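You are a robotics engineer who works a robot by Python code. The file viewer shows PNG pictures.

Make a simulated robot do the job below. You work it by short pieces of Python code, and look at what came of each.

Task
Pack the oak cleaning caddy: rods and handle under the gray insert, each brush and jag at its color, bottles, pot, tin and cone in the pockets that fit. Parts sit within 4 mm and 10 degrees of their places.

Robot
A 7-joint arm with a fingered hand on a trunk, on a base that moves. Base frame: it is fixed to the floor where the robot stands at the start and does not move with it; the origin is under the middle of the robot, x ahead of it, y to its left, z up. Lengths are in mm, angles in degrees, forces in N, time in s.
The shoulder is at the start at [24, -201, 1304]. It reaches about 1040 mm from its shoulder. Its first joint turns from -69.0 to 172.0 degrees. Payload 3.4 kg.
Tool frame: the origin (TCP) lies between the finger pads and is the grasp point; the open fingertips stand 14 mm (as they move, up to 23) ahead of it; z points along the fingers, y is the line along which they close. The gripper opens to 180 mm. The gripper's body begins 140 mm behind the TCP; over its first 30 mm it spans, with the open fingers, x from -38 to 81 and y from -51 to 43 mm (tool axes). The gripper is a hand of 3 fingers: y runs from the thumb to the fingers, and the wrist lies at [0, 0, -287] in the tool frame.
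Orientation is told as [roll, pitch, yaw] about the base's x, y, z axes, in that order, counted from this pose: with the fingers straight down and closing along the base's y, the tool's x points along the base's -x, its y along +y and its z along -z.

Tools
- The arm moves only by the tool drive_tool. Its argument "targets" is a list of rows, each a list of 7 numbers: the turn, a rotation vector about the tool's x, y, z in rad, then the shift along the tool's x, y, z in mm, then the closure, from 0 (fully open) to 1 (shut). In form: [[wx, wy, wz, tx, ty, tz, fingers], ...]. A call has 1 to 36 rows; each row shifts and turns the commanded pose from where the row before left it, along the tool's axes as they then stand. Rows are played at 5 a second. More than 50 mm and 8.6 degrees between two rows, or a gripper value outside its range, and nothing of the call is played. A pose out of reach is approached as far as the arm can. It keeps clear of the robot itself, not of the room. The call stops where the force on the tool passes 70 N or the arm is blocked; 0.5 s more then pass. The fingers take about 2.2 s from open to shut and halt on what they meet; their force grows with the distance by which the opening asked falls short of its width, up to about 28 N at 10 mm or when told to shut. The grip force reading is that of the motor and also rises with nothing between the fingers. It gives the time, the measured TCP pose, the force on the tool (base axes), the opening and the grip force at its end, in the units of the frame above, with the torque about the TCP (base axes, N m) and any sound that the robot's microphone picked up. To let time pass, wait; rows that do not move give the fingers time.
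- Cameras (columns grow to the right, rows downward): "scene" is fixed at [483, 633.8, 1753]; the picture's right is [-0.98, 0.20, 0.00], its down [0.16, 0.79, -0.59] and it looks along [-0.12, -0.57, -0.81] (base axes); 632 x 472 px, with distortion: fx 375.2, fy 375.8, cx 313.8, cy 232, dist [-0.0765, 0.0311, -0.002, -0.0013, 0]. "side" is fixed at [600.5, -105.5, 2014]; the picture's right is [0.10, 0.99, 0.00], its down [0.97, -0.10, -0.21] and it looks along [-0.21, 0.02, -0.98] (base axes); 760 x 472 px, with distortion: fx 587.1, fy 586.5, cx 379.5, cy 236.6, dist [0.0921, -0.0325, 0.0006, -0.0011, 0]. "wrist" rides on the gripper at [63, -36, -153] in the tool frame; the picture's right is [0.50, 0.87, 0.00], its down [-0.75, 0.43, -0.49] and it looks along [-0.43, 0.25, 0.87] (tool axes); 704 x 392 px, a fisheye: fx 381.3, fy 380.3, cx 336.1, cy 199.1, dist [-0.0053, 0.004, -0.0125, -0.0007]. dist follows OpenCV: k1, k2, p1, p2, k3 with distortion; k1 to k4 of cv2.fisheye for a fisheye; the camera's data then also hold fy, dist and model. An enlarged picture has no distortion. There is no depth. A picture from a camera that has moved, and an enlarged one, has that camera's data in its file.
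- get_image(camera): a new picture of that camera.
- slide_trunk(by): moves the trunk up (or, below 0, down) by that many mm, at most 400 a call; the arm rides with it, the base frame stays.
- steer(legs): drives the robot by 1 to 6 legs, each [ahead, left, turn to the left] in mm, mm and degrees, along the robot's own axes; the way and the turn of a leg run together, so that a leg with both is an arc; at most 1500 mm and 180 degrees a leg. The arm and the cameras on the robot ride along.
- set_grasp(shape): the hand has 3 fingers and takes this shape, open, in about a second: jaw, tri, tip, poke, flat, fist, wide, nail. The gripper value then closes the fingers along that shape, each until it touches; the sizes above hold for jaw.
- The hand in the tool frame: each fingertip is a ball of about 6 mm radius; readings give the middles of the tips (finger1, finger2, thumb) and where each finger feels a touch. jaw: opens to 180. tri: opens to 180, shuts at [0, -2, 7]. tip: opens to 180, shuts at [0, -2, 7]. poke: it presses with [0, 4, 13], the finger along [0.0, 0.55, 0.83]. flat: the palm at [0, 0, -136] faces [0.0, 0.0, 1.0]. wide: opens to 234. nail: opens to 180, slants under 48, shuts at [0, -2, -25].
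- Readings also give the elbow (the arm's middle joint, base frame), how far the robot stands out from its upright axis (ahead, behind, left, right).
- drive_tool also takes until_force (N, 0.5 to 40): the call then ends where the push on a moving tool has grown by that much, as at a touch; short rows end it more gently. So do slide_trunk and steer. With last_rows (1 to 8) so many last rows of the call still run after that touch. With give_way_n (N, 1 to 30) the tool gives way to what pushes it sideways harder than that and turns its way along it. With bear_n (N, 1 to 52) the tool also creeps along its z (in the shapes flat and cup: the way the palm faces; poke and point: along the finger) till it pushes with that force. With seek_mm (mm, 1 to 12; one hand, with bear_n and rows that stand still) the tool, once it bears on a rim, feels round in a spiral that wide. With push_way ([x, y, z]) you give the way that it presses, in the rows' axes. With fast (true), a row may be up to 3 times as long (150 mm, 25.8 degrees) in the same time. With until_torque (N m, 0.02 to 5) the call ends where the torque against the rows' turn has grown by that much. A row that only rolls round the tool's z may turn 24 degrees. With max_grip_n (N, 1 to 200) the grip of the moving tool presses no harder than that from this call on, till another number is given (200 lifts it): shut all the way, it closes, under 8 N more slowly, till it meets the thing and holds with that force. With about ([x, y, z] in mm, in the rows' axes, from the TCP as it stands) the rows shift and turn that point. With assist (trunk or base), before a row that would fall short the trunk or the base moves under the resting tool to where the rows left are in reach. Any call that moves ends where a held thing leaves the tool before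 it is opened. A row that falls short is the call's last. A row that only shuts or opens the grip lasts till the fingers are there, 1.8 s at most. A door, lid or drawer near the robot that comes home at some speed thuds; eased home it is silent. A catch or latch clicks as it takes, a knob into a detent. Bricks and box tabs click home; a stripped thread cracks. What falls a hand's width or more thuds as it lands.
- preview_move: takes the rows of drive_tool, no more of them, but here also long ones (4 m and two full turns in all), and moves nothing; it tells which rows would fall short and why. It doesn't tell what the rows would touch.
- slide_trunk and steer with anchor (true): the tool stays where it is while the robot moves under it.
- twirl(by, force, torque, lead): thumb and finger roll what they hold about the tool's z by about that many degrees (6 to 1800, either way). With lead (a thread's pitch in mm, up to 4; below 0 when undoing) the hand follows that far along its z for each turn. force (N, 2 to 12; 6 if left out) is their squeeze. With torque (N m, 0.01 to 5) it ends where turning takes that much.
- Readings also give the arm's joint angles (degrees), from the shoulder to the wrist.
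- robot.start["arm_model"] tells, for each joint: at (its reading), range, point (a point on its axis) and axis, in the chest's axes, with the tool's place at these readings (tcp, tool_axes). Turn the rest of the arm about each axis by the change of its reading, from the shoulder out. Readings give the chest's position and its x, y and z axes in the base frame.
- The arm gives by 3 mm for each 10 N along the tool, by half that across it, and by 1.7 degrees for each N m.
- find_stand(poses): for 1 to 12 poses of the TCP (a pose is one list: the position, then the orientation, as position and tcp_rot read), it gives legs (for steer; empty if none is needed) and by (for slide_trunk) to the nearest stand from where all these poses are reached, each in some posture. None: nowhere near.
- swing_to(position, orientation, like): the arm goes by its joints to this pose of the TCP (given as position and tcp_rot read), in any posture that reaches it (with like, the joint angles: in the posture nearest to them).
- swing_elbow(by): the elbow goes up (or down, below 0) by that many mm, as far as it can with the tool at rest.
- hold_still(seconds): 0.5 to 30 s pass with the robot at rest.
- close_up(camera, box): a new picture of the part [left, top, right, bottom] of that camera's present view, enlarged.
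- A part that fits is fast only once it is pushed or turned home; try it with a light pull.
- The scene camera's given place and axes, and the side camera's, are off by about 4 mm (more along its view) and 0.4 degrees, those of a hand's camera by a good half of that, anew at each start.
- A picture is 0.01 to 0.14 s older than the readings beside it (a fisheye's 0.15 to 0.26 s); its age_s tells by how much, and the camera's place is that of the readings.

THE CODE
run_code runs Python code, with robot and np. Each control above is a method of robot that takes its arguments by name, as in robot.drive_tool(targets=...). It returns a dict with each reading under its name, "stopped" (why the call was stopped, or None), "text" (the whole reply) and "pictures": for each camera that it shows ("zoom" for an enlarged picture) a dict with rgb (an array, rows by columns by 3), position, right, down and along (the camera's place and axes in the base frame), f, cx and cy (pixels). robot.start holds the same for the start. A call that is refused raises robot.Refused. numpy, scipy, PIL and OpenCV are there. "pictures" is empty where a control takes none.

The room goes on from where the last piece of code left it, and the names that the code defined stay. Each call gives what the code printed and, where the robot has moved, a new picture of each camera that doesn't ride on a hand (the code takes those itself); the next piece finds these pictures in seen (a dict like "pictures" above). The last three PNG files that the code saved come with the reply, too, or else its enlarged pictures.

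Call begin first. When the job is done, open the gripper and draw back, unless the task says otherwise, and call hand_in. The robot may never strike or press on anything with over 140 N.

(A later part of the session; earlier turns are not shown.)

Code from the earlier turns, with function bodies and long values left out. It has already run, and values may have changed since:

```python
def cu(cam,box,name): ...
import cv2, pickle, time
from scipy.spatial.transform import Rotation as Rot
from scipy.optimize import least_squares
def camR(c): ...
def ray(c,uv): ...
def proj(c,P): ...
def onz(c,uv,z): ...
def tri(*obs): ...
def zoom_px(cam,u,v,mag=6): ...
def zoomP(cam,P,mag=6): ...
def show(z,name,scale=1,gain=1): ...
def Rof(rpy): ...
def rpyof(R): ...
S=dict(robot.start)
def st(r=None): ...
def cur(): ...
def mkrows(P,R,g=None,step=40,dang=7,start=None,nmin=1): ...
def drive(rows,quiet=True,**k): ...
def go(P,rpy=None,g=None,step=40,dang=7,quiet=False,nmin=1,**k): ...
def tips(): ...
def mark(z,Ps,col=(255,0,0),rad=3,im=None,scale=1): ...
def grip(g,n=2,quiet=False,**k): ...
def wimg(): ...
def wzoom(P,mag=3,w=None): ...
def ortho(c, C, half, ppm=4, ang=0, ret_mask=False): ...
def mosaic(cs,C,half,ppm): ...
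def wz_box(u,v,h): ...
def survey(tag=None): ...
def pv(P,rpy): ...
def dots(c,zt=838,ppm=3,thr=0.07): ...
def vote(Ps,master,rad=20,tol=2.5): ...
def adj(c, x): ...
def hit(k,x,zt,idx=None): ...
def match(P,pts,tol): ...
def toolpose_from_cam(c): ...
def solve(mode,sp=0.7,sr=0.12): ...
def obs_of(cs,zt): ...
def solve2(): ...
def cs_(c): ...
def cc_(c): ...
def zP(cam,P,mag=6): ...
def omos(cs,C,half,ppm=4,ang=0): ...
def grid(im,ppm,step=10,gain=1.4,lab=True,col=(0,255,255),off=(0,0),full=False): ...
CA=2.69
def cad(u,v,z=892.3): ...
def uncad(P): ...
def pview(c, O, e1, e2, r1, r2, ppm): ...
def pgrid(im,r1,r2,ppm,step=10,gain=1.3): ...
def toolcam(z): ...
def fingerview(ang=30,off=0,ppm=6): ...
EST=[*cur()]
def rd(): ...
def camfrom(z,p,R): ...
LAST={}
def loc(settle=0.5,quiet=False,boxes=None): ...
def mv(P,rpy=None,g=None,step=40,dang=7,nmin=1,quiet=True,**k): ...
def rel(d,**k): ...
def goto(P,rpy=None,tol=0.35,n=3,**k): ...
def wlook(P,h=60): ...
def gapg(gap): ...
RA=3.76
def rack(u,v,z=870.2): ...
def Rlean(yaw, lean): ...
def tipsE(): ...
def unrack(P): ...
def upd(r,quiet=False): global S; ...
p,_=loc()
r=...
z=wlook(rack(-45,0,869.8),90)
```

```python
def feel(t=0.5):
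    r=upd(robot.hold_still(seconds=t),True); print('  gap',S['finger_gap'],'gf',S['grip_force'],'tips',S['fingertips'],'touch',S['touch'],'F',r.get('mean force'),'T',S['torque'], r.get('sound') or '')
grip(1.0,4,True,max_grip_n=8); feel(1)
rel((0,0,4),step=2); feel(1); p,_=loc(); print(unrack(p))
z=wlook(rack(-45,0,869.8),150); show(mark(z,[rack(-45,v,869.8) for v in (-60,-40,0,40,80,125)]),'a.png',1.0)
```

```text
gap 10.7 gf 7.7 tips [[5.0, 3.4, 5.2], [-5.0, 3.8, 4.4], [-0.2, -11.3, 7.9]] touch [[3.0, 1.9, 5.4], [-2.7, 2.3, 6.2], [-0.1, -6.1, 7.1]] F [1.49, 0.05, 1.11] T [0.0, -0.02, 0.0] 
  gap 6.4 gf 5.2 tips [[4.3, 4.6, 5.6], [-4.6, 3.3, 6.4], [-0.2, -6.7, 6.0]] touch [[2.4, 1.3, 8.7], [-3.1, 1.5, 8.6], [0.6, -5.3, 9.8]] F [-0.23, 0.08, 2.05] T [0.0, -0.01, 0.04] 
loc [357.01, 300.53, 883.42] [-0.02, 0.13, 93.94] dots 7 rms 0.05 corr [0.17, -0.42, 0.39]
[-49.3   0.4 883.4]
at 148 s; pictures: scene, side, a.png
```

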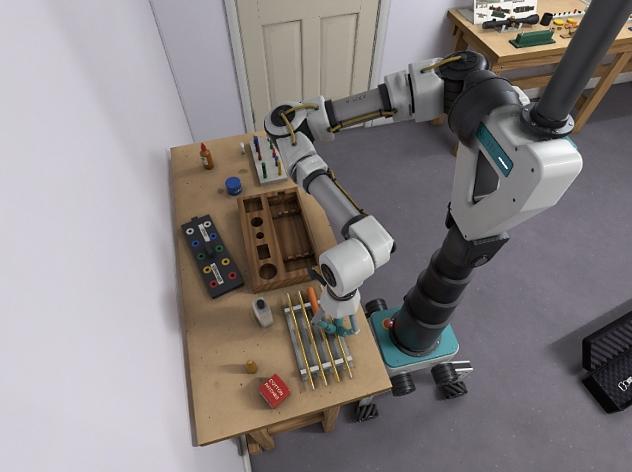

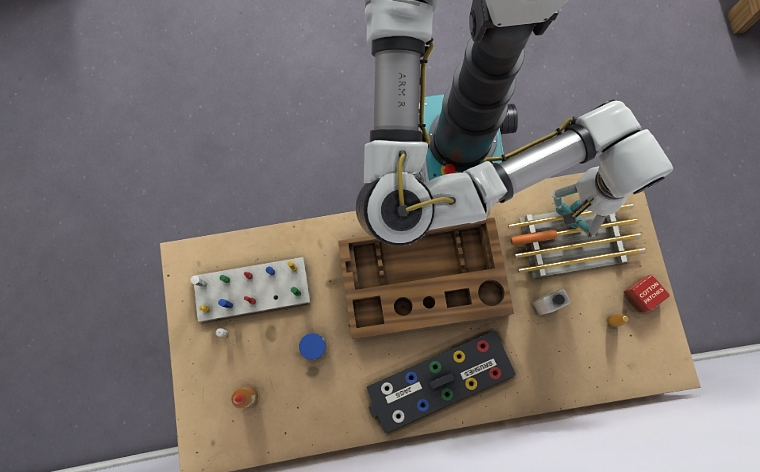

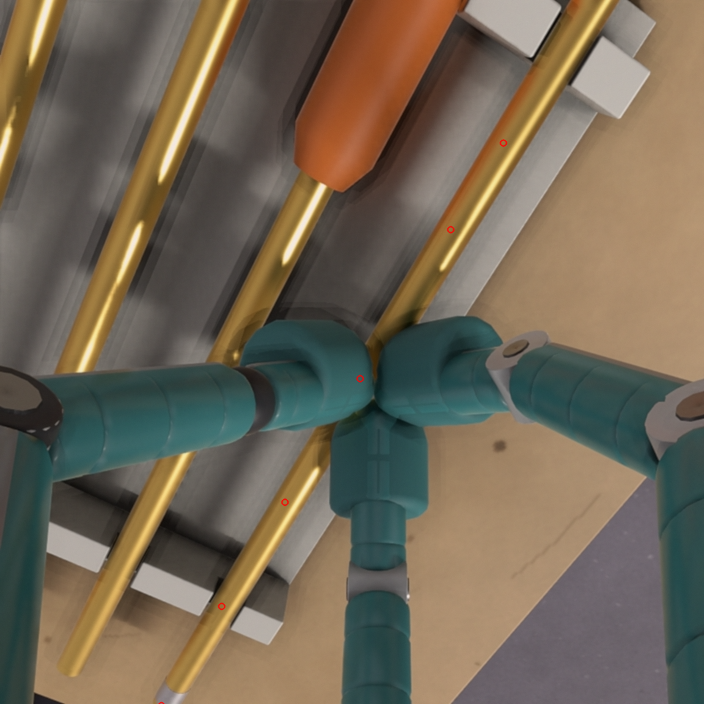

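```python
grip(gapg(21),4,True); feel(3)
goto(rack(-48.3,0,876.7),(0,0,RA+90),tol=0.3,n=4); print(unrack(EST[0]))
grip(gapg(13.5),4,True); feel()
grip(gapg(10),4,True); feel(1)
rel((0,0,4),step=1); feel(3); p,_=loc(); print(unrack(p))
z=wlook(rack(-45,0,869.8),150); show(mark(z,[rack(-45,v,869.8) for v in (-60,-40,0,40,80,125)]),'a.png',1.0)
```

```text
gap 21.1 gf 0.0 tips [[13.7, 7.6, 7.6], [-14.7, 8.6, 7.4], [0.5, -17.3, 6.8]] touch None F [0.0, 0.0, 0.05] T [0.01, -0.04, 0.05] 
at [357.85, 300.3, 876.98] [-0.23, -0.03, 93.92] err 0.33 mm 0.28 deg tries 4
[-48.5   0.1 877. ]
  gap 12.5 gf 1.1 tips [[10.6, 6.7, 7.3], [-10.1, 6.4, 7.0], [0.9, -12.8, 6.9]] touch [None, [-10.6, 0.8, 7.2], [-0.5, -6.1, 6.8]] F [0.2, -0.01, 0.27] T [-0.02, 0.02, -0.02] 
  gap 12.1 gf 4.9 tips [[5.8, 6.2, 5.8], [-4.7, 6.0, 5.9], [-0.5, -11.3, 6.6]] touch [[5.0, 1.6, 6.1], [-3.8, 1.0, 5.9], [-0.2, -7.2, 6.8]] F [0.32, 0.19, 0.05] T [-0.03, 0.01, 0.0] 
  gap 9.3 gf 0.6 tips [[8.6, 5.8, 7.3], [-8.0, 5.6, 7.9], [0.8, -10.1, 6.9]] touch [None, [-8.6, 0.6, 9.1], [-0.3, -7.1, 10.7]] F [0.81, 0.09, 1.31] T [-0.02, -0.02, 0.01] 
loc [357.28, 300.25, 881.51] [-0.23, -0.08, 93.93] dots 7 rms 0.05 corr [-0.48, -0.11, -0.61]
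[-49.    0.1 881.5]
at 167 s; pictures: scene, side, a.png
```

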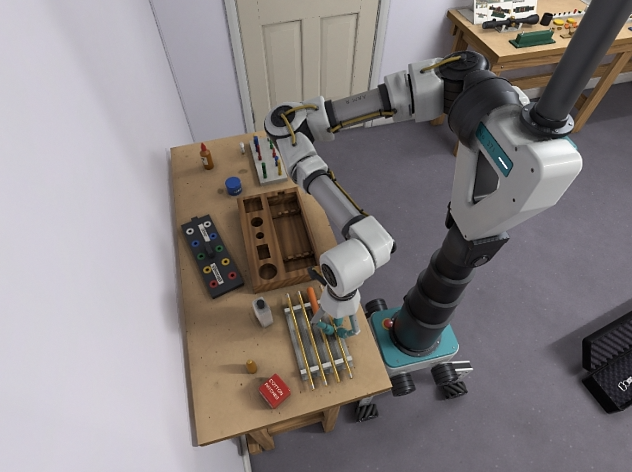

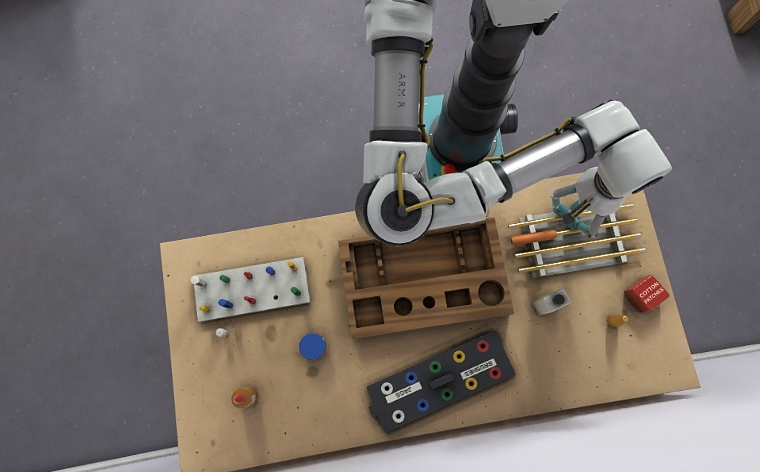

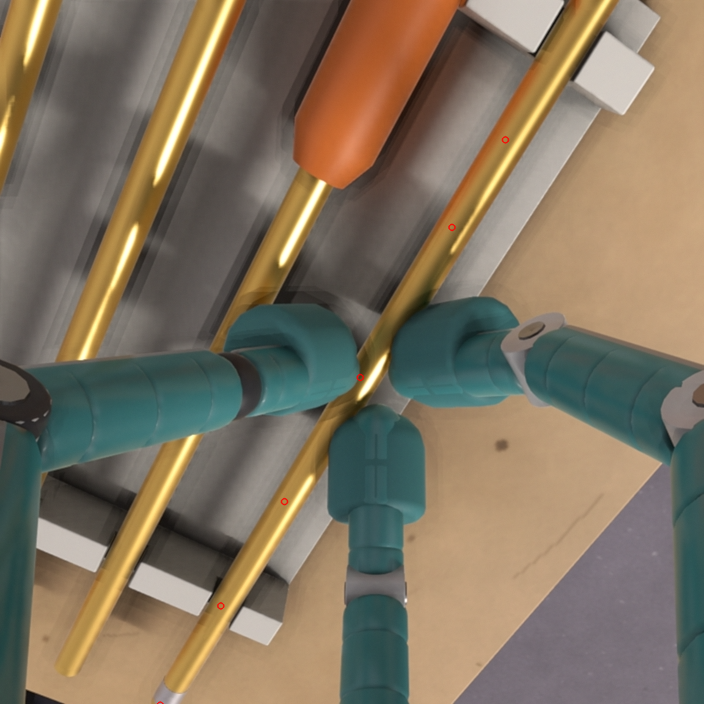

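```python
grip(gapg(21),4,True)
goto(rack(-48.3,0,875.8),(0,0,RA+90),tol=0.4,n=4); print(unrack(EST[0]))
grip(gapg(13.5),4,True); feel()
grip(gapg(10),4,True); feel(2)
for i in range(4):
    rel((0,0,1.5)); feel(1.5); p,_=loc(0,True); print(unrack(p))
z=wlook(rack(-45,0,869.8),150); show(mark(z,[rack(-45,v,869.8) for v in (-60,-40,0,40,80,125)]),'a.png',1.0)
```

```text
at [358.75, 300.3, 875.46] [0.14, 0.08, 93.42] err 0.82 mm 0.37 deg tries 4
[-47.6   0.  875.5]
  gap 13.8 gf 5.2 tips [[11.2, 6.4, 7.0], [-9.4, 5.6, 7.1], [-0.2, -11.8, 7.0]] touch [[11.6, 1.8, 7.2], [-9.5, 0.9, 6.7], [0.5, -7.2, 6.8]] F [-0.26, 0.05, 0.41] T [0.04, -0.02, 0.03] 
  gap 12.5 gf 6.3 tips [[7.9, 5.9, 6.9], [-7.5, 4.9, 5.7], [0.1, -10.9, 6.0]] touch [[8.2, 1.5, 6.4], [-7.1, 1.6, 5.7], [0.3, -6.7, 5.9]] F [-0.53, -0.09, 0.22] T [0.01, -0.01, 0.0] 
  gap 12.1 gf 5.7 tips [[7.9, 5.9, 6.9], [-7.5, 4.9, 5.7], [0.1, -10.9, 6.0]] touch [[8.7, -0.9, 5.6], [-6.9, 1.1, 6.7], [-0.2, -6.1, 6.6]] F [-1.37, -0.12, -0.54] T [0.04, 0.02, -0.02] 
[-48.1   0.4 876.5]
  gap 11.5 gf 4.5 tips [[7.9, 5.0, 5.4], [-7.4, 5.0, 6.6], [-0.1, -11.6, 6.5]] touch [[7.7, -0.4, 5.7], [-7.1, -0.2, 6.2], [-0.1, -8.1, 6.1]] F [-1.05, 0.19, -0.58] T [0.0, 0.02, 0.02] 
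[-48.4  -0.3 878.3]
  gap 10.8 gf 2.1 tips [[7.9, 5.0, 5.4], [-6.5, 4.8, 7.4], [-0.1, -11.6, 6.5]] touch [[7.8, -0.2, 6.6], [-6.9, -0.5, 7.9], [0.5, -7.7, 6.9]] F [0.13, -0.25, -1.0] T [0.01, -0.02, 0.01] 
[-48.3  -0.1 880.2]
  gap 12.8 gf 6.6 tips [[7.3, 4.2, 6.0], [-6.0, 4.4, 6.2], [-0.2, -11.7, 5.5]] touch [[6.9, -0.4, 6.0], [-6.5, -0.2, 6.6], [0.2, -8.3, 5.7]] F [-0.23, 0.1, -1.04] T [0.01, 0.0, -0.01] 
[-47.8   0.3 881.8]
at 187 s; pictures: scene, side, a.png
```

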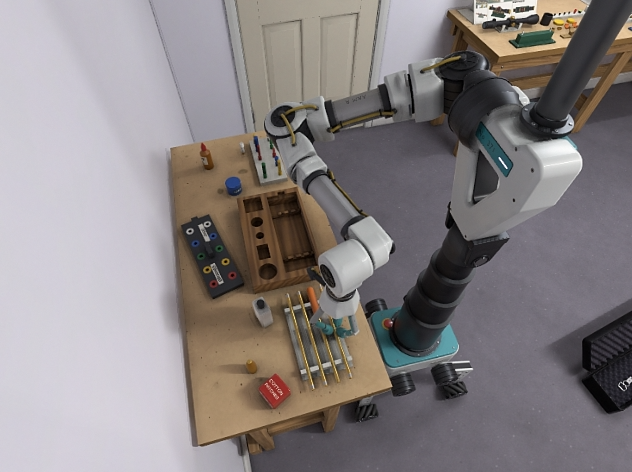

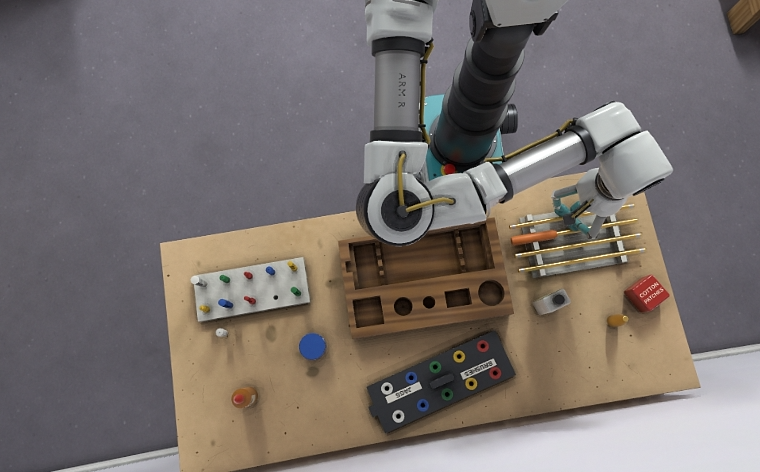

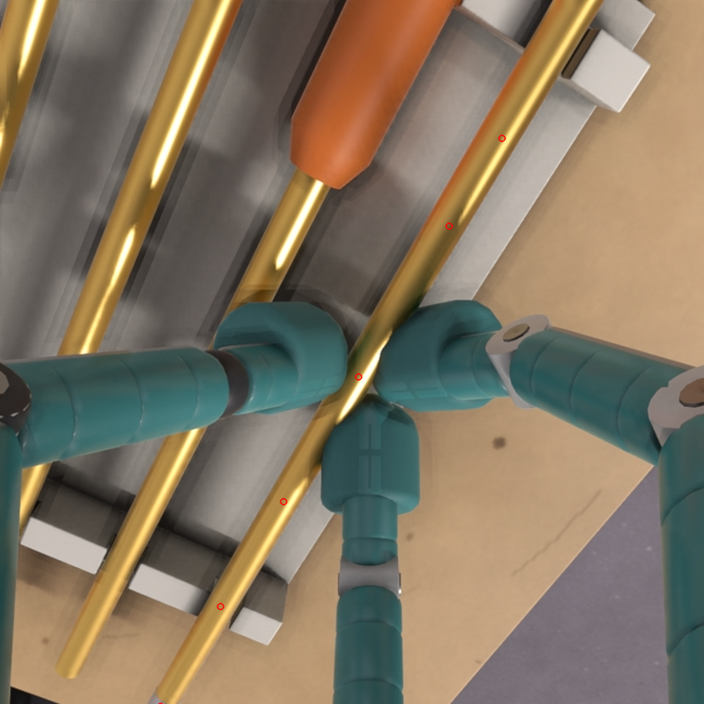

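```python
feel(4)
grip(1.0,3,True,max_grip_n=8); 
for i in range(3): feel(3)
p,_=loc(0,True); print(unrack(p))
z=wlook(rack(-45,0,869.8),190); show(mark(z,[rack(-45,v,875.8) for v in (-80,-60,-40,0,40,80,125)]),'a.png',1.0)
z=zP('scene',rack(-45,0,880),4); show(mark(z,[rack(-45,v,875.8) for v in (-125,-80,0,80,125)]),'b.png',1.7)
```

```text
gap 12.2 gf 5.9 tips [[7.3, 4.2, 6.0], [-6.0, 4.4, 6.2], [-0.2, -11.7, 5.5]] touch [[7.2, 0.1, 5.9], [-6.0, 0.1, 5.9], [-0.5, -8.5, 6.8]] F [-0.13, -0.09, -0.85] T [-0.01, -0.01, 0.0] 
  gap 11.7 gf 7.8 tips [[7.3, 4.2, 6.0], [-6.0, 4.4, 6.2], [-0.2, -11.7, 5.5]] touch [[6.5, -0.1, 5.8], [-6.3, 0.8, 5.8], [0.3, -8.1, 5.3]] F [-0.15, -0.08, -0.9] T [0.02, 0.02, 0.01] 
  gap 11.7 gf 8.6 tips [[7.3, 4.2, 6.0], [-6.0, 4.4, 6.2], [-0.2, -11.7, 5.5]] touch [[6.8, 0.6, 6.1], [-5.8, -0.3, 5.4], [0.5, -7.7, 6.0]] F [-0.16, 0.0, -0.94] T [0.01, 0.03, -0.01] 
  gap 11.7 gf 7.6 tips [[7.3, 4.2, 6.0], [-6.0, 4.4, 6.2], [-0.2, -11.7, 5.5]] touch [[7.0, 0.1, 6.5], [-5.8, -0.7, 6.2], [0.4, -8.2, 6.2]] F [-0.19, 0.01, -0.65] T [0.03, 0.05, -0.01] 
[-47.8   0.4 881.7]
at 201 s; pictures: scene, side, a.png, b.png
```

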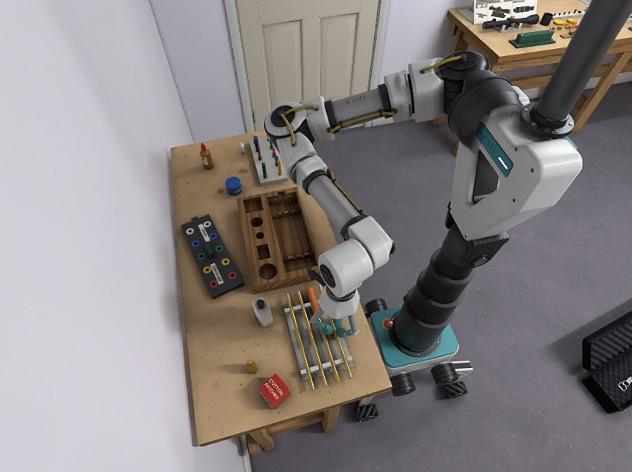

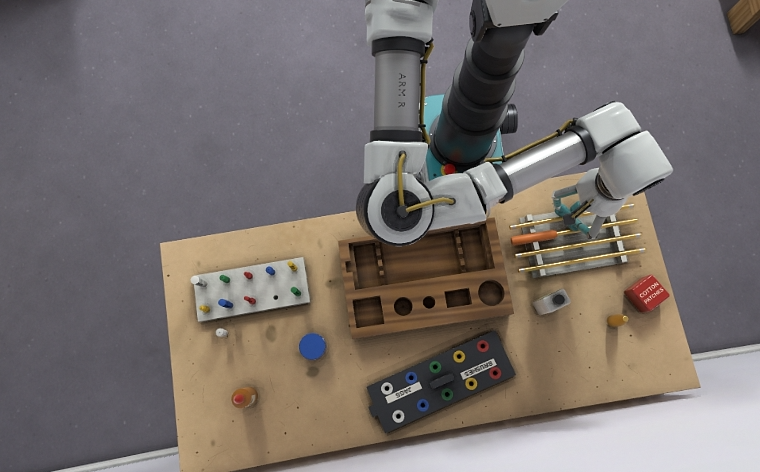

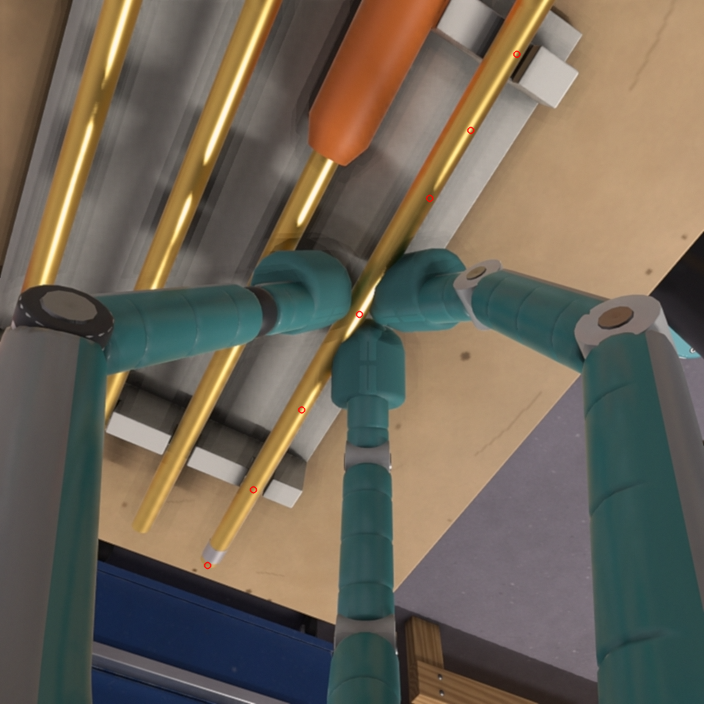

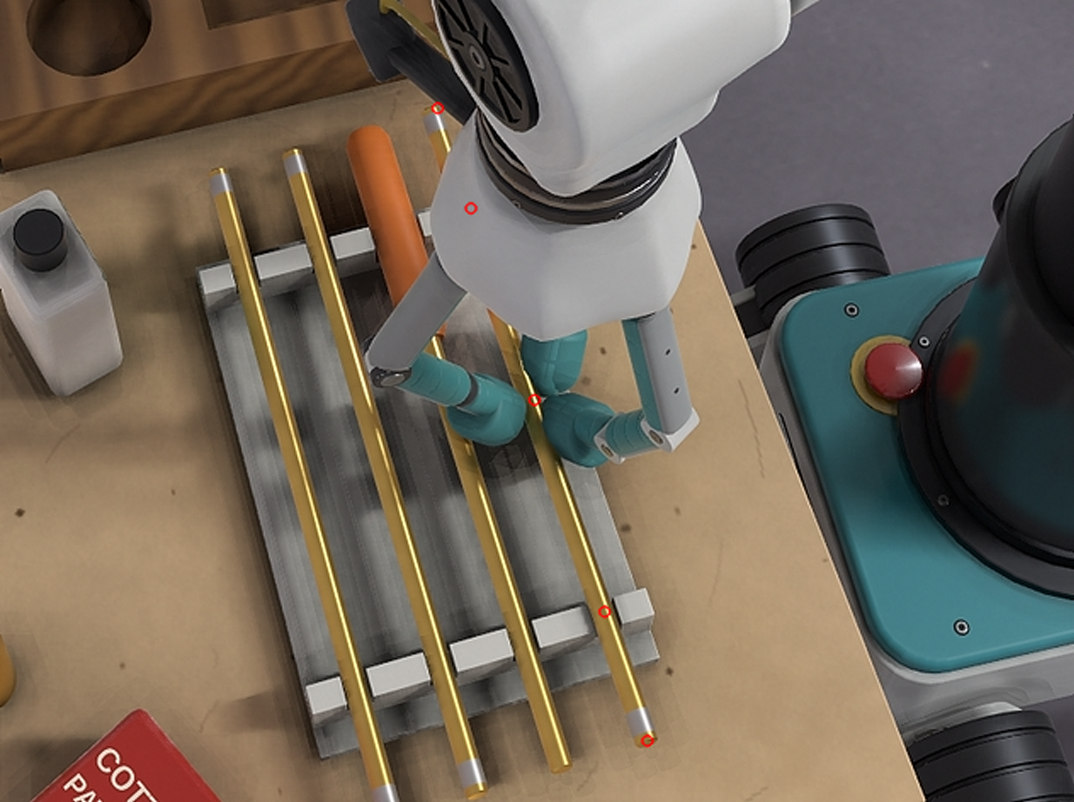

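```python
def sample(c,P):
    uv=proj(c,P.reshape(-1,3)).astype(np.float32).reshape(*P.shape[:-1],2); H,W=c['rgb'].shape[:2]
    ok=(uv[...,0]>1)&(uv[...,0]<W-2)&(uv[...,1]>1)&(uv[...,1]<H-2)&(((P-c['position'])@np.array(c['along']))>0)
    return cv2.remap(c['rgb'],uv[...,0],uv[...,1],cv2.INTER_LINEAR).astype(np.float32),ok
def strip(c,P0,d,ss,ts):
    P=P0+ss[:,None]*d; n=np.cross(d,P0-c['position']); n/=np.linalg.norm(n)
    return sample(c,P[:,None,:]+ts[None,:,None]*n)+(n,)
def rodfit(cs,P0,d,rad=4,srange=(-112,112),win=2.5,iters=3,skip=22):
    P0=np.array(P0,float); d=np.array(d,float); d/=np.linalg.norm(d)
    for it in range(iters):
        e1=np.cross(d,[0,0,1]); e1/=np.linalg.norm(e1); e2=np.cross(e1,d); Aa=[];bb=[];who=[]
        for ci,c in enumerate(cs):
            ss=np.arange(srange[0],srange[1],1.0); ts=np.arange(-rad-win-1,rad+win+1.01,0.1)
            im,ok,n=strip(c,P0,d,ss,ts); im=cv2.GaussianBlur(im,(0,0),sigmaX=2,sigmaY=2)
            yel=(im[...,0]+im[...,1])/2-im[...,2]; gl=np.gradient(im,axis=1); gm=np.linalg.norm(gl,axis=2); gm=np.minimum(gm,6)+0.15*gm
            k=int(round(2*rad/0.1)); sc=np.minimum(gm[:,:-k],gm[:,k:])+0.3*(gm[:,:-k]+gm[:,k:])
            for i in range(0,len(ss),3):
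                if not ok[i].all() or abs(ss[i])<skip: continue
                j=sc[i].argmax(); t=ts[j]+rad; mid=im[i,j+10:j+k-10].mean(0)
                if sc[i,j]<1.5 or not(mid[0]>mid[2]*1.35 and mid[1]>mid[0]*0.68 and mid[0]>mid[1]): continue
                Aa.append([n@e1,n@e2,n@e1*ss[i]/100,n@e2*ss[i]/100]); bb.append(t); who.append(ci)
        Aa=np.array(Aa);bb=np.array(bb)
        x=least_squares(lambda x:np.r_[(Aa@x-bb)/0.15,x/3],np.zeros(4),loss='cauchy').x
        P0=P0+x[0]*e1+x[1]*e2; d=d+(x[2]*e1+x[3]*e2)/100; d/=np.linalg.norm(d); win=max(1.2,win*0.6)
    res=Aa@x-bb; who=np.array(who)
    print('  rodfit n',[int((np.abs(res[who==i])<0.3).sum()) for i in range(len(cs))],'of',len(res))
    return P0,d
def rodstrips(cs,P0,d,name,rad=4):
    out=[]
    for c in cs:
        ss=np.arange(-135,135,0.2); ts=np.arange(-10,10.01,0.2); im,ok,n=strip(c,P0,d,ss,ts)
        if ok.mean()<0.08: continue
        im=(im*ok[...,None]).astype(np.uint8).transpose(1,0,2).copy()
        for t in(-rad,rad): im[int(round((t+10)/0.2)),::8]=(255,0,0)
        for s in(-125,0,125): im[::4,int(round((s+135)/0.2))]=(0,255,255)
        out.append(im)
    show(np.vstack(out),name)
def held_rod(s0=0.0,srange=(-112,112),name='a.png',guess=None):
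    p,R=EST; Pt,dt=guess or (np.array([s0,-3.9,6.0]),np.array([1.,0,0])); P0=p+R@Pt; d=R@dt
    cs=[z for z in LAST['zs'][:4]]+[zP(cam,P0+d*s,6) for cam in('scene','side') for s in(-70,70)]
    P0,d=rodfit(cs,P0,d,srange=srange); rodstrips(cs,P0,d,name)
    Pt=R.T@(P0-p); dt=R.T@d; print('  rod in tool',Pt.round(2).tolist(),'dir deg (y,z)',np.degrees(dt[1:]).round(2).tolist())
    return Pt,dt
rel((0,0,8),step=2); feel(); rel((0,0,25),step=5); feel(1); loc()
ROD=held_rod()
```

```text
gap 11.6 gf 7.6 tips [[7.3, 4.2, 6.0], [-6.0, 4.4, 6.2], [-0.2, -11.7, 5.5]] touch [[6.2, -1.1, 6.1], [-5.9, 0.3, 6.3], [-0.3, -8.1, 5.4]] F [0.31, -0.04, -1.0] T [-0.02, -0.03, 0.0] 
  gap 11.6 gf 7.9 tips [[7.3, 4.2, 6.0], [-6.0, 4.4, 6.2], [-0.2, -11.7, 5.5]] touch [[6.8, -1.2, 6.2], [-5.6, -0.3, 6.2], [-0.1, -7.8, 5.2]] F [-0.09, 0.07, -1.16] T [0.01, -0.04, 0.0] 
loc [359.12, 300.5, 914.67] [0.19, 0.02, 93.46] dots 9 rms 0.05 corr [-1.29, -0.89, -0.87]
  rodfit n [0, 0, 23, 31, 34, 12, 22, 37] of 163
  rod in tool [-0.08, -3.95, 9.92] dir deg (y,z) [-1.15, 2.13]
at 206 s; pictures: scene, side, a.png
```

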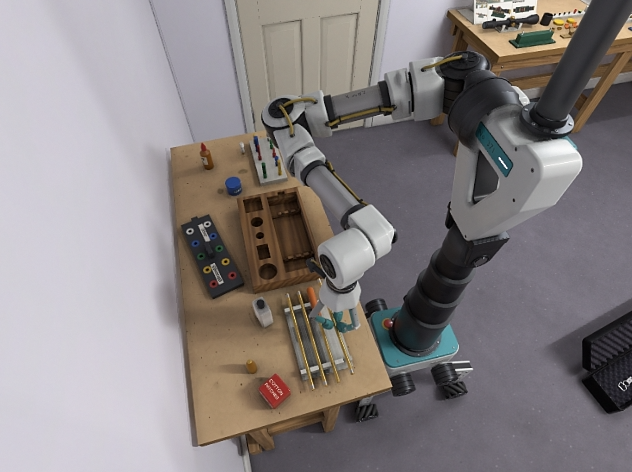

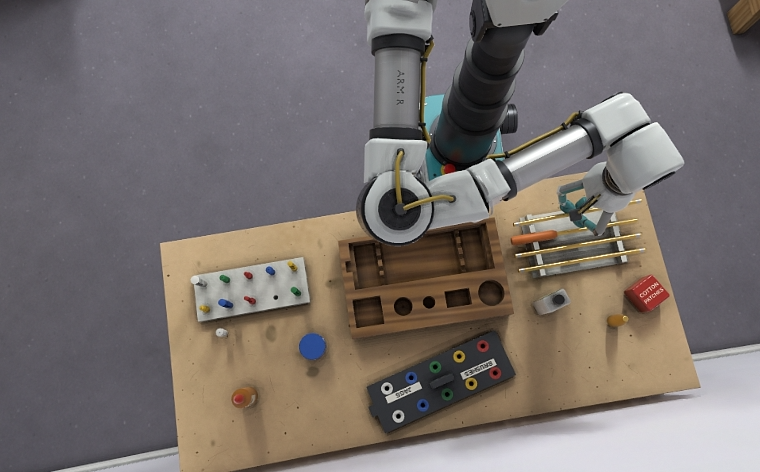

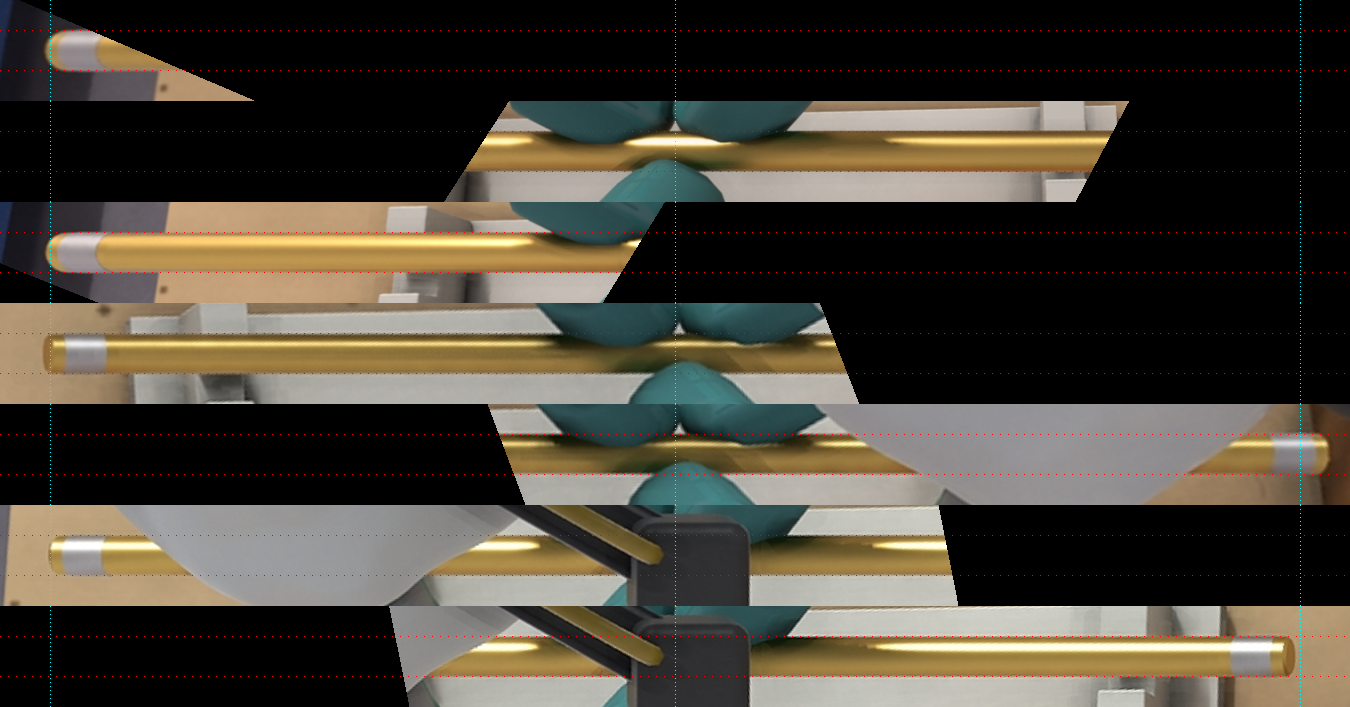

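```python
def rodfit(cs,P0,d,rad=4,srange=(-112,112),win=2.5,iters=4,skip=22,bands=(-119,119),prior=(1.5,0.7,3,3,2)):
    P0=np.array(P0,float); d=np.array(d,float); d/=np.linalg.norm(d); acc=np.zeros(5)
    for it in range(iters):
        e1=np.cross(d,[0,0,1]); e1/=np.linalg.norm(e1); e2=np.cross(e1,d); Aa=[];bb=[];who=[];sg=[]
        for ci,c in enumerate(cs):
            ss=np.arange(srange[0],srange[1],1.0); ts=np.arange(-rad-win-1,rad+win+1.01,0.1)
            im,ok,n=strip(c,P0,d,ss,ts); im=cv2.GaussianBlur(im,(0,0),sigmaX=2,sigmaY=2)
            gm=np.linalg.norm(np.gradient(im,axis=1),axis=2); gm=np.minimum(gm,6)+0.15*gm
            k=int(round(2*rad/0.1)); sc=np.minimum(gm[:,:-k],gm[:,k:])+0.3*(gm[:,:-k]+gm[:,k:])
            for i in range(0,len(ss),3):
                if not ok[i].all() or abs(ss[i])<skip: continue
                j=sc[i].argmax(); t=ts[j]+rad; mid=im[i,j+10:j+k-10].mean(0)
                if sc[i,j]<1.5 or not(mid[0]>mid[2]*1.35 and mid[1]>mid[0]*0.68 and mid[0]>mid[1]): continue
                Aa.append([n@e1,n@e2,n@e1*ss[i]/100,n@e2*ss[i]/100,0]); bb.append(t); who.append(ci); sg.append(0.3)
            if it==0: continue
            mm=c['position']-P0; mm=mm-d*(mm@d); mm/=np.linalg.norm(mm)
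            for sb in bands:
                s2=sb+np.arange(-14,14,0.1); im,ok,n=strip(c,P0+mm*rad*0.97,d,s2,np.arange(-1.5,1.6,0.3))
                col=im.mean(1); sat=(col[:,0]-col[:,2])/(col[:,0]+1); sat=np.where(ok.all(1),sat,0)
                cand=[(min(sat[j-15:j-3].mean(),sat[j+83:j+93].mean())-sat[j+3:j+77].mean(),j) for j in range(15,len(s2)-95)]
                v_=np.array([q[0] for q in cand])
                if v_.max()<0.2: continue
                j=np.mean([q[1] for q in cand if q[0]>v_.max()-0.03]); so=s2[0]+0.1*j+4
                v=P0+so*d-c['position']; v/=np.linalg.norm(v); w=d-(d@v)*v; w/=np.linalg.norm(w)
                Aa.append([w@e1,w@e2,w@e1*sb/100,w@e2*sb/100,w@d]); bb.append((so-sb)*(w@d)); who.append(-1); sg.append(0.25)
        Aa=np.array(Aa);bb=np.array(bb);sg=np.array(sg)
        x=least_squares(lambda x:np.r_[(Aa@x-bb)/sg,(x+acc)/np.array(prior)],np.zeros(5),loss='soft_l1').x; acc+=x
        P0=P0+x[0]*e1+x[1]*e2+x[4]*d; d=d+(x[2]*e1+x[3]*e2)/100; d/=np.linalg.norm(d); win=max(1.2,win*0.6)
    res=Aa@x-bb; who=np.array(who)
    print('  rodfit n',[int((np.abs(res[who==i])<0.3).sum()) for i in range(len(cs))],'of',len(res),'bands',res[who==-1].round(2).tolist())
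    return P0,d
ROD=held_rod()
```

```text
rodfit n [0, 0, 22, 31, 34, 12, 22, 37] of 169 bands [0.0, 0.0, -1.1, 0.6, -0.59, 1.09]
  rod in tool [-0.05, -4.24, 8.26] dir deg (y,z) [-1.58, -0.27]
at 206 s; pictures: a.png
```

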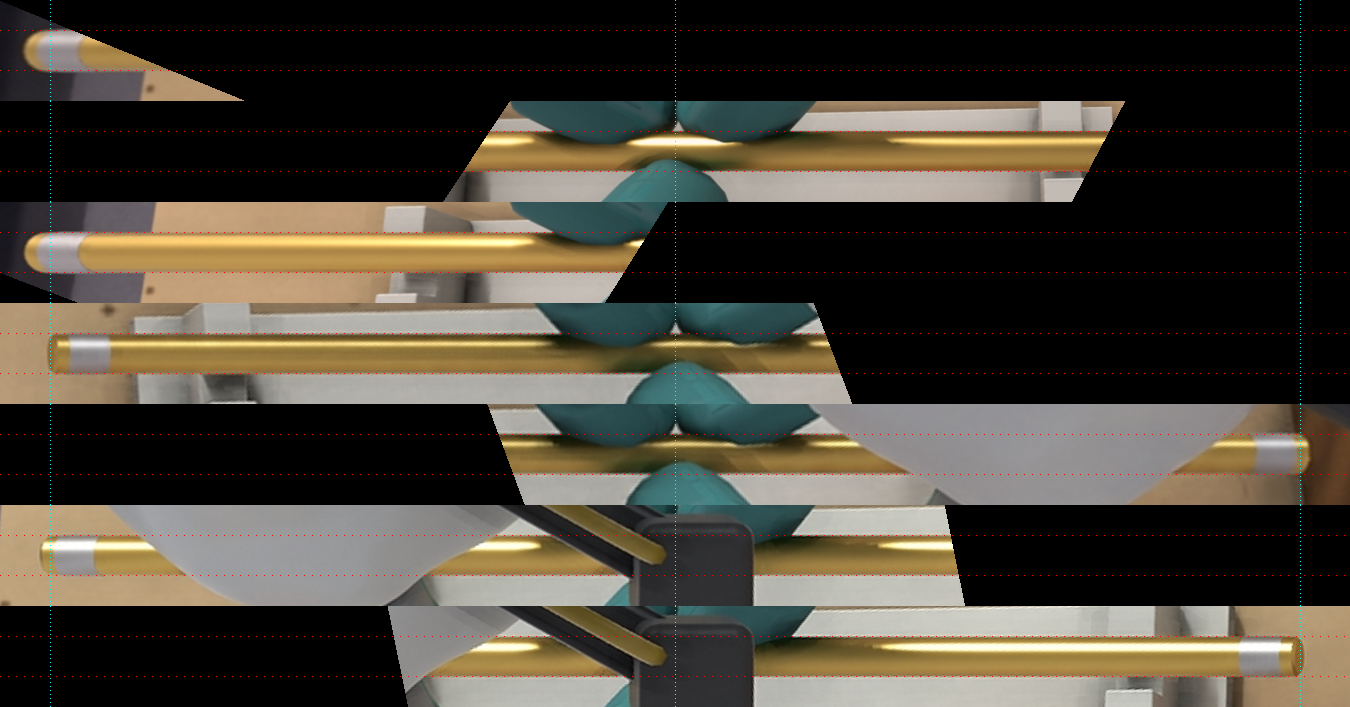

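```python
import inspect
def rodfit(cs,P0,d,rad=4,srange=(-112,112),win=2.5,iters=4,skip=22,bands=(-119,119),prior=(1.5,0.7,3,3,2)):
    P0=np.array(P0,float); d=np.array(d,float); d/=np.linalg.norm(d); acc=np.zeros(5)
    for it in range(iters):
        e1=np.cross(d,[0,0,1]); e1/=np.linalg.norm(e1); e2=np.cross(e1,d); Aa=[];bb=[];who=[];sg=[]
        for ci,c in enumerate(cs):
            ss=np.arange(srange[0],srange[1],1.0); ts=np.arange(-rad-win-1,rad+win+1.01,0.1)
            im,ok,n=strip(c,P0,d,ss,ts); im=cv2.GaussianBlur(im,(0,0),sigmaX=2,sigmaY=2)
            gm=np.linalg.norm(np.gradient(im,axis=1),axis=2); gm=np.minimum(gm,6)+0.15*gm
            k=int(round(2*rad/0.1)); sc=np.minimum(gm[:,:-k],gm[:,k:])+0.3*(gm[:,:-k]+gm[:,k:])
            for i in range(0,len(ss),3):
                if not ok[i].all() or abs(ss[i])<skip: continue
                j=sc[i].argmax(); t=ts[j]+rad; mid=im[i,j+10:j+k-10].mean(0)
                if sc[i,j]<1.5 or not(mid[0]>mid[2]*1.35 and mid[1]>mid[0]*0.68 and mid[0]>mid[1]): continue
                Aa.append([n@e1,n@e2,n@e1*ss[i]/100,n@e2*ss[i]/100,0]); bb.append(t); who.append(ci); sg.append(0.3)
            if it==0: continue
            mm=c['position']-P0; mm=mm-d*(mm@d); mm/=np.linalg.norm(mm)
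            for sb in bands:
                s2=sb+np.arange(-14,14,0.1); im,ok,n=strip(c,P0+mm*rad*0.97,d,s2,np.arange(-1.5,1.6,0.3))
                col=im.mean(1); sat=(col[:,0]-col[:,2])/(col[:,0]+1); sat=np.where(ok.all(1),sat,0)
                cand=[(min(sat[j-15:j-3].mean(),sat[j+83:j+93].mean())-sat[j+3:j+77].mean(),j) for j in range(15,len(s2)-95)]
                v_=np.array([q[0] for q in cand])
                if v_.max()<0.2: continue
                j=np.mean([q[1] for q in cand if q[0]>v_.max()-0.03]); so=s2[0]+0.1*j+4
                v=P0+so*d-c['position']; v/=np.linalg.norm(v); w=d-(d@v)*v; w/=np.linalg.norm(w)
                Aa.append([w@e1,w@e2,w@e1*sb/100,w@e2*sb/100,w@d]); bb.append((so-sb)*(w@d)); who.append(-1); sg.append(0.3)
        Aa=np.array(Aa);bb=np.array(bb);sg=np.array(sg); wt=np.where(np.array(who)<0,1,0.25)
        def f(x):
            r=(Aa@x-bb)/sg; r=np.sign(r)*np.sqrt(2*(np.sqrt(1+r*r)-1)); return np.r_[r*wt,(x+acc)/np.array(prior)]
        x=least_squares(f,np.zeros(5)).x; acc+=x
        P0=P0+x[0]*e1+x[1]*e2+x[4]*d; d=d+(x[2]*e1+x[3]*e2)/100; d/=np.linalg.norm(d); win=max(1.2,win*0.6)
    res=Aa@x-bb; who=np.array(who)
    print('  rodfit n',[int((np.abs(res[who==i])<0.4).sum()) for i in range(len(cs))],'of',len(res),'bands',res[who==-1].round(2).tolist())
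    return P0,d
ROD=held_rod()
mv(EST[0]+[0,0,25],step=6); feel()
mv(cad(-55,0,940),(0,0,CA+90),step=14); feel(1); loc()
ROD=held_rod(guess=ROD)
```

```text
rodfit n [0, 0, 22, 31, 33, 13, 23, 38] of 169 bands [-0.01, -0.01, -0.81, 2.06, -0.49, 0.51]
  rod in tool [0.2, -4.49, 6.75] dir deg (y,z) [-1.67, -0.89]
  gap 11.6 gf 8.0 tips [[7.3, 4.2, 6.0], [-6.0, 4.4, 6.2], [-0.2, -11.7, 5.5]] touch [[7.0, -1.3, 5.8], [-6.3, 0.3, 6.7], [-0.6, -8.2, 6.0]] F [0.05, -0.09, -0.89] T [-0.04, 0.02, -0.02] 
  gap 11.0 gf 8.2 tips [[8.0, 3.0, 6.0], [-5.7, 2.3, 6.4], [-0.2, -11.7, 5.5]] touch [[6.5, -0.9, 6.3], [-5.1, -0.4, 7.2], [0.1, -7.7, 7.1]] F [0.1, -0.01, -1.25] T [0.0, 0.04, 0.03] 
loc [399.3, -7.35, 939.7] [0.18, -0.16, 92.98] dots 20 rms 0.04 corr [-0.6, 0.05, 0.6]
  rodfit n [0, 0, 20, 30, 47, 45, 27, 19] of 200 bands [-0.07, -0.18, -0.15, 1.79]
  rod in tool [0.92, -5.18, 6.76] dir deg (y,z) [-2.46, -2.1]
at 214 s; pictures: scene, side, a.png
```

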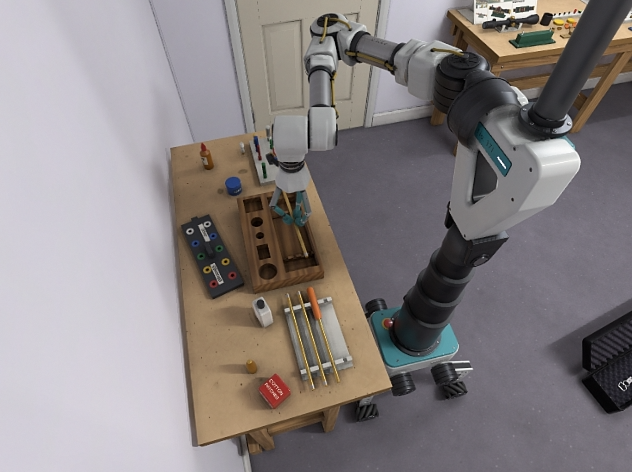

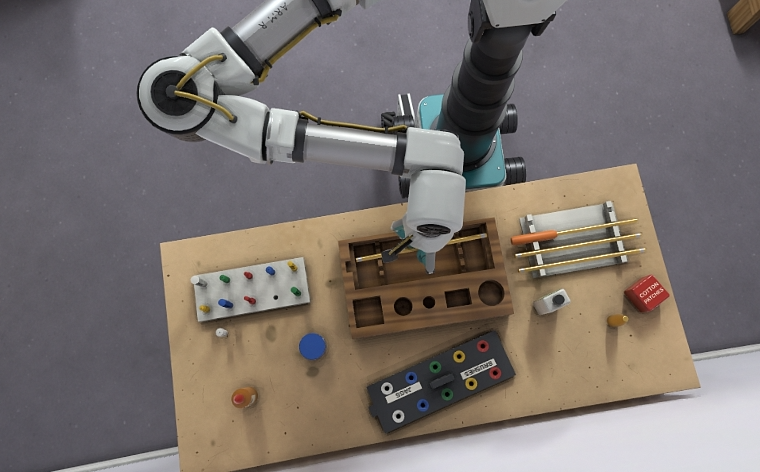

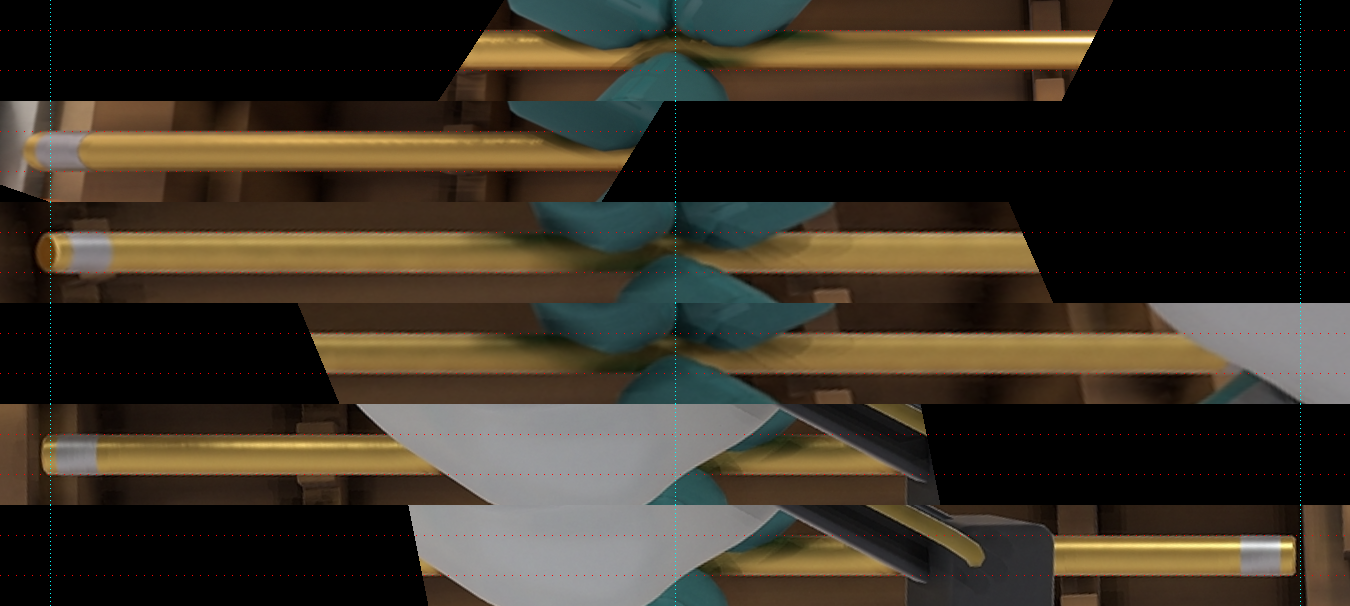

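```python
def rodpose(u,v,z,lean,yaw,ROD):
    Pt,dt=ROD; ax=np.cross(dt,[1,0,0]); Rc=Rot.from_rotvec(ax/np.linalg.norm(ax)*np.arcsin(np.linalg.norm(ax))).as_matrix()
    R=Rlean(yaw,lean)@Rc; return cad(u,v,z)-R@Pt,R
def rodworld(ROD):
    P0=EST[0]+EST[1]@ROD[0]; d=EST[1]@ROD[1]; return [uncad(P0+s*d).round(1).tolist() for s in(-125,-80,0,80,125)]
ROD=(ROD[0]+[-1.0,0,0],ROD[1])
mv(*rodpose(-60,0,890,0,CA+90,ROD),step=10); feel(); loc(0)
ROD=held_rod(guess=ROD); print(rodworld(ROD))
def cadview(z,name,cam='side',gain=1.4,c0=(-41,0),half=(52,150),ppm=5):
    cs=[zP(cam,cad(c0[0],v,z),6) for v in(-75,75)]; show(grid(omos(cs,cad(*c0,z),half,ppm,CA),ppm,gain=gain,off=c0),name)
cadview(890,'b.png',c0=(-40,0))
```

```text
gap 11.0 gf 8.0 tips [[8.0, 3.0, 6.0], [-5.7, 2.3, 6.4], [-0.2, -11.7, 5.5]] touch [[6.2, -1.1, 7.7], [-4.6, -0.8, 6.6], [-0.1, -8.0, 8.0]] F [0.45, -0.04, -1.04] T [-0.03, 0.03, 0.02] 
loc [389.19, -6.62, 896.52] [-0.08, -2.19, 90.22] dots 11 rms 0.05 corr [-0.41, 0.06, -0.16]
  rodfit n [0, 0, 24, 31, 48, 45, 35, 24] of 213 bands [-0.04, -0.13, -0.25, 2.0]
  rod in tool [0.81, -5.19, 6.83] dir deg (y,z) [-2.54, -2.44]
[[-59.9, 124.9, 889.1], [-59.9, 79.9, 889.3], [-59.8, -0.1, 889.7], [-59.7, -80.1, 890.0], [-59.6, -125.1, 890.2]]
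at 216 s; pictures: scene, side, a.png, b.png
```

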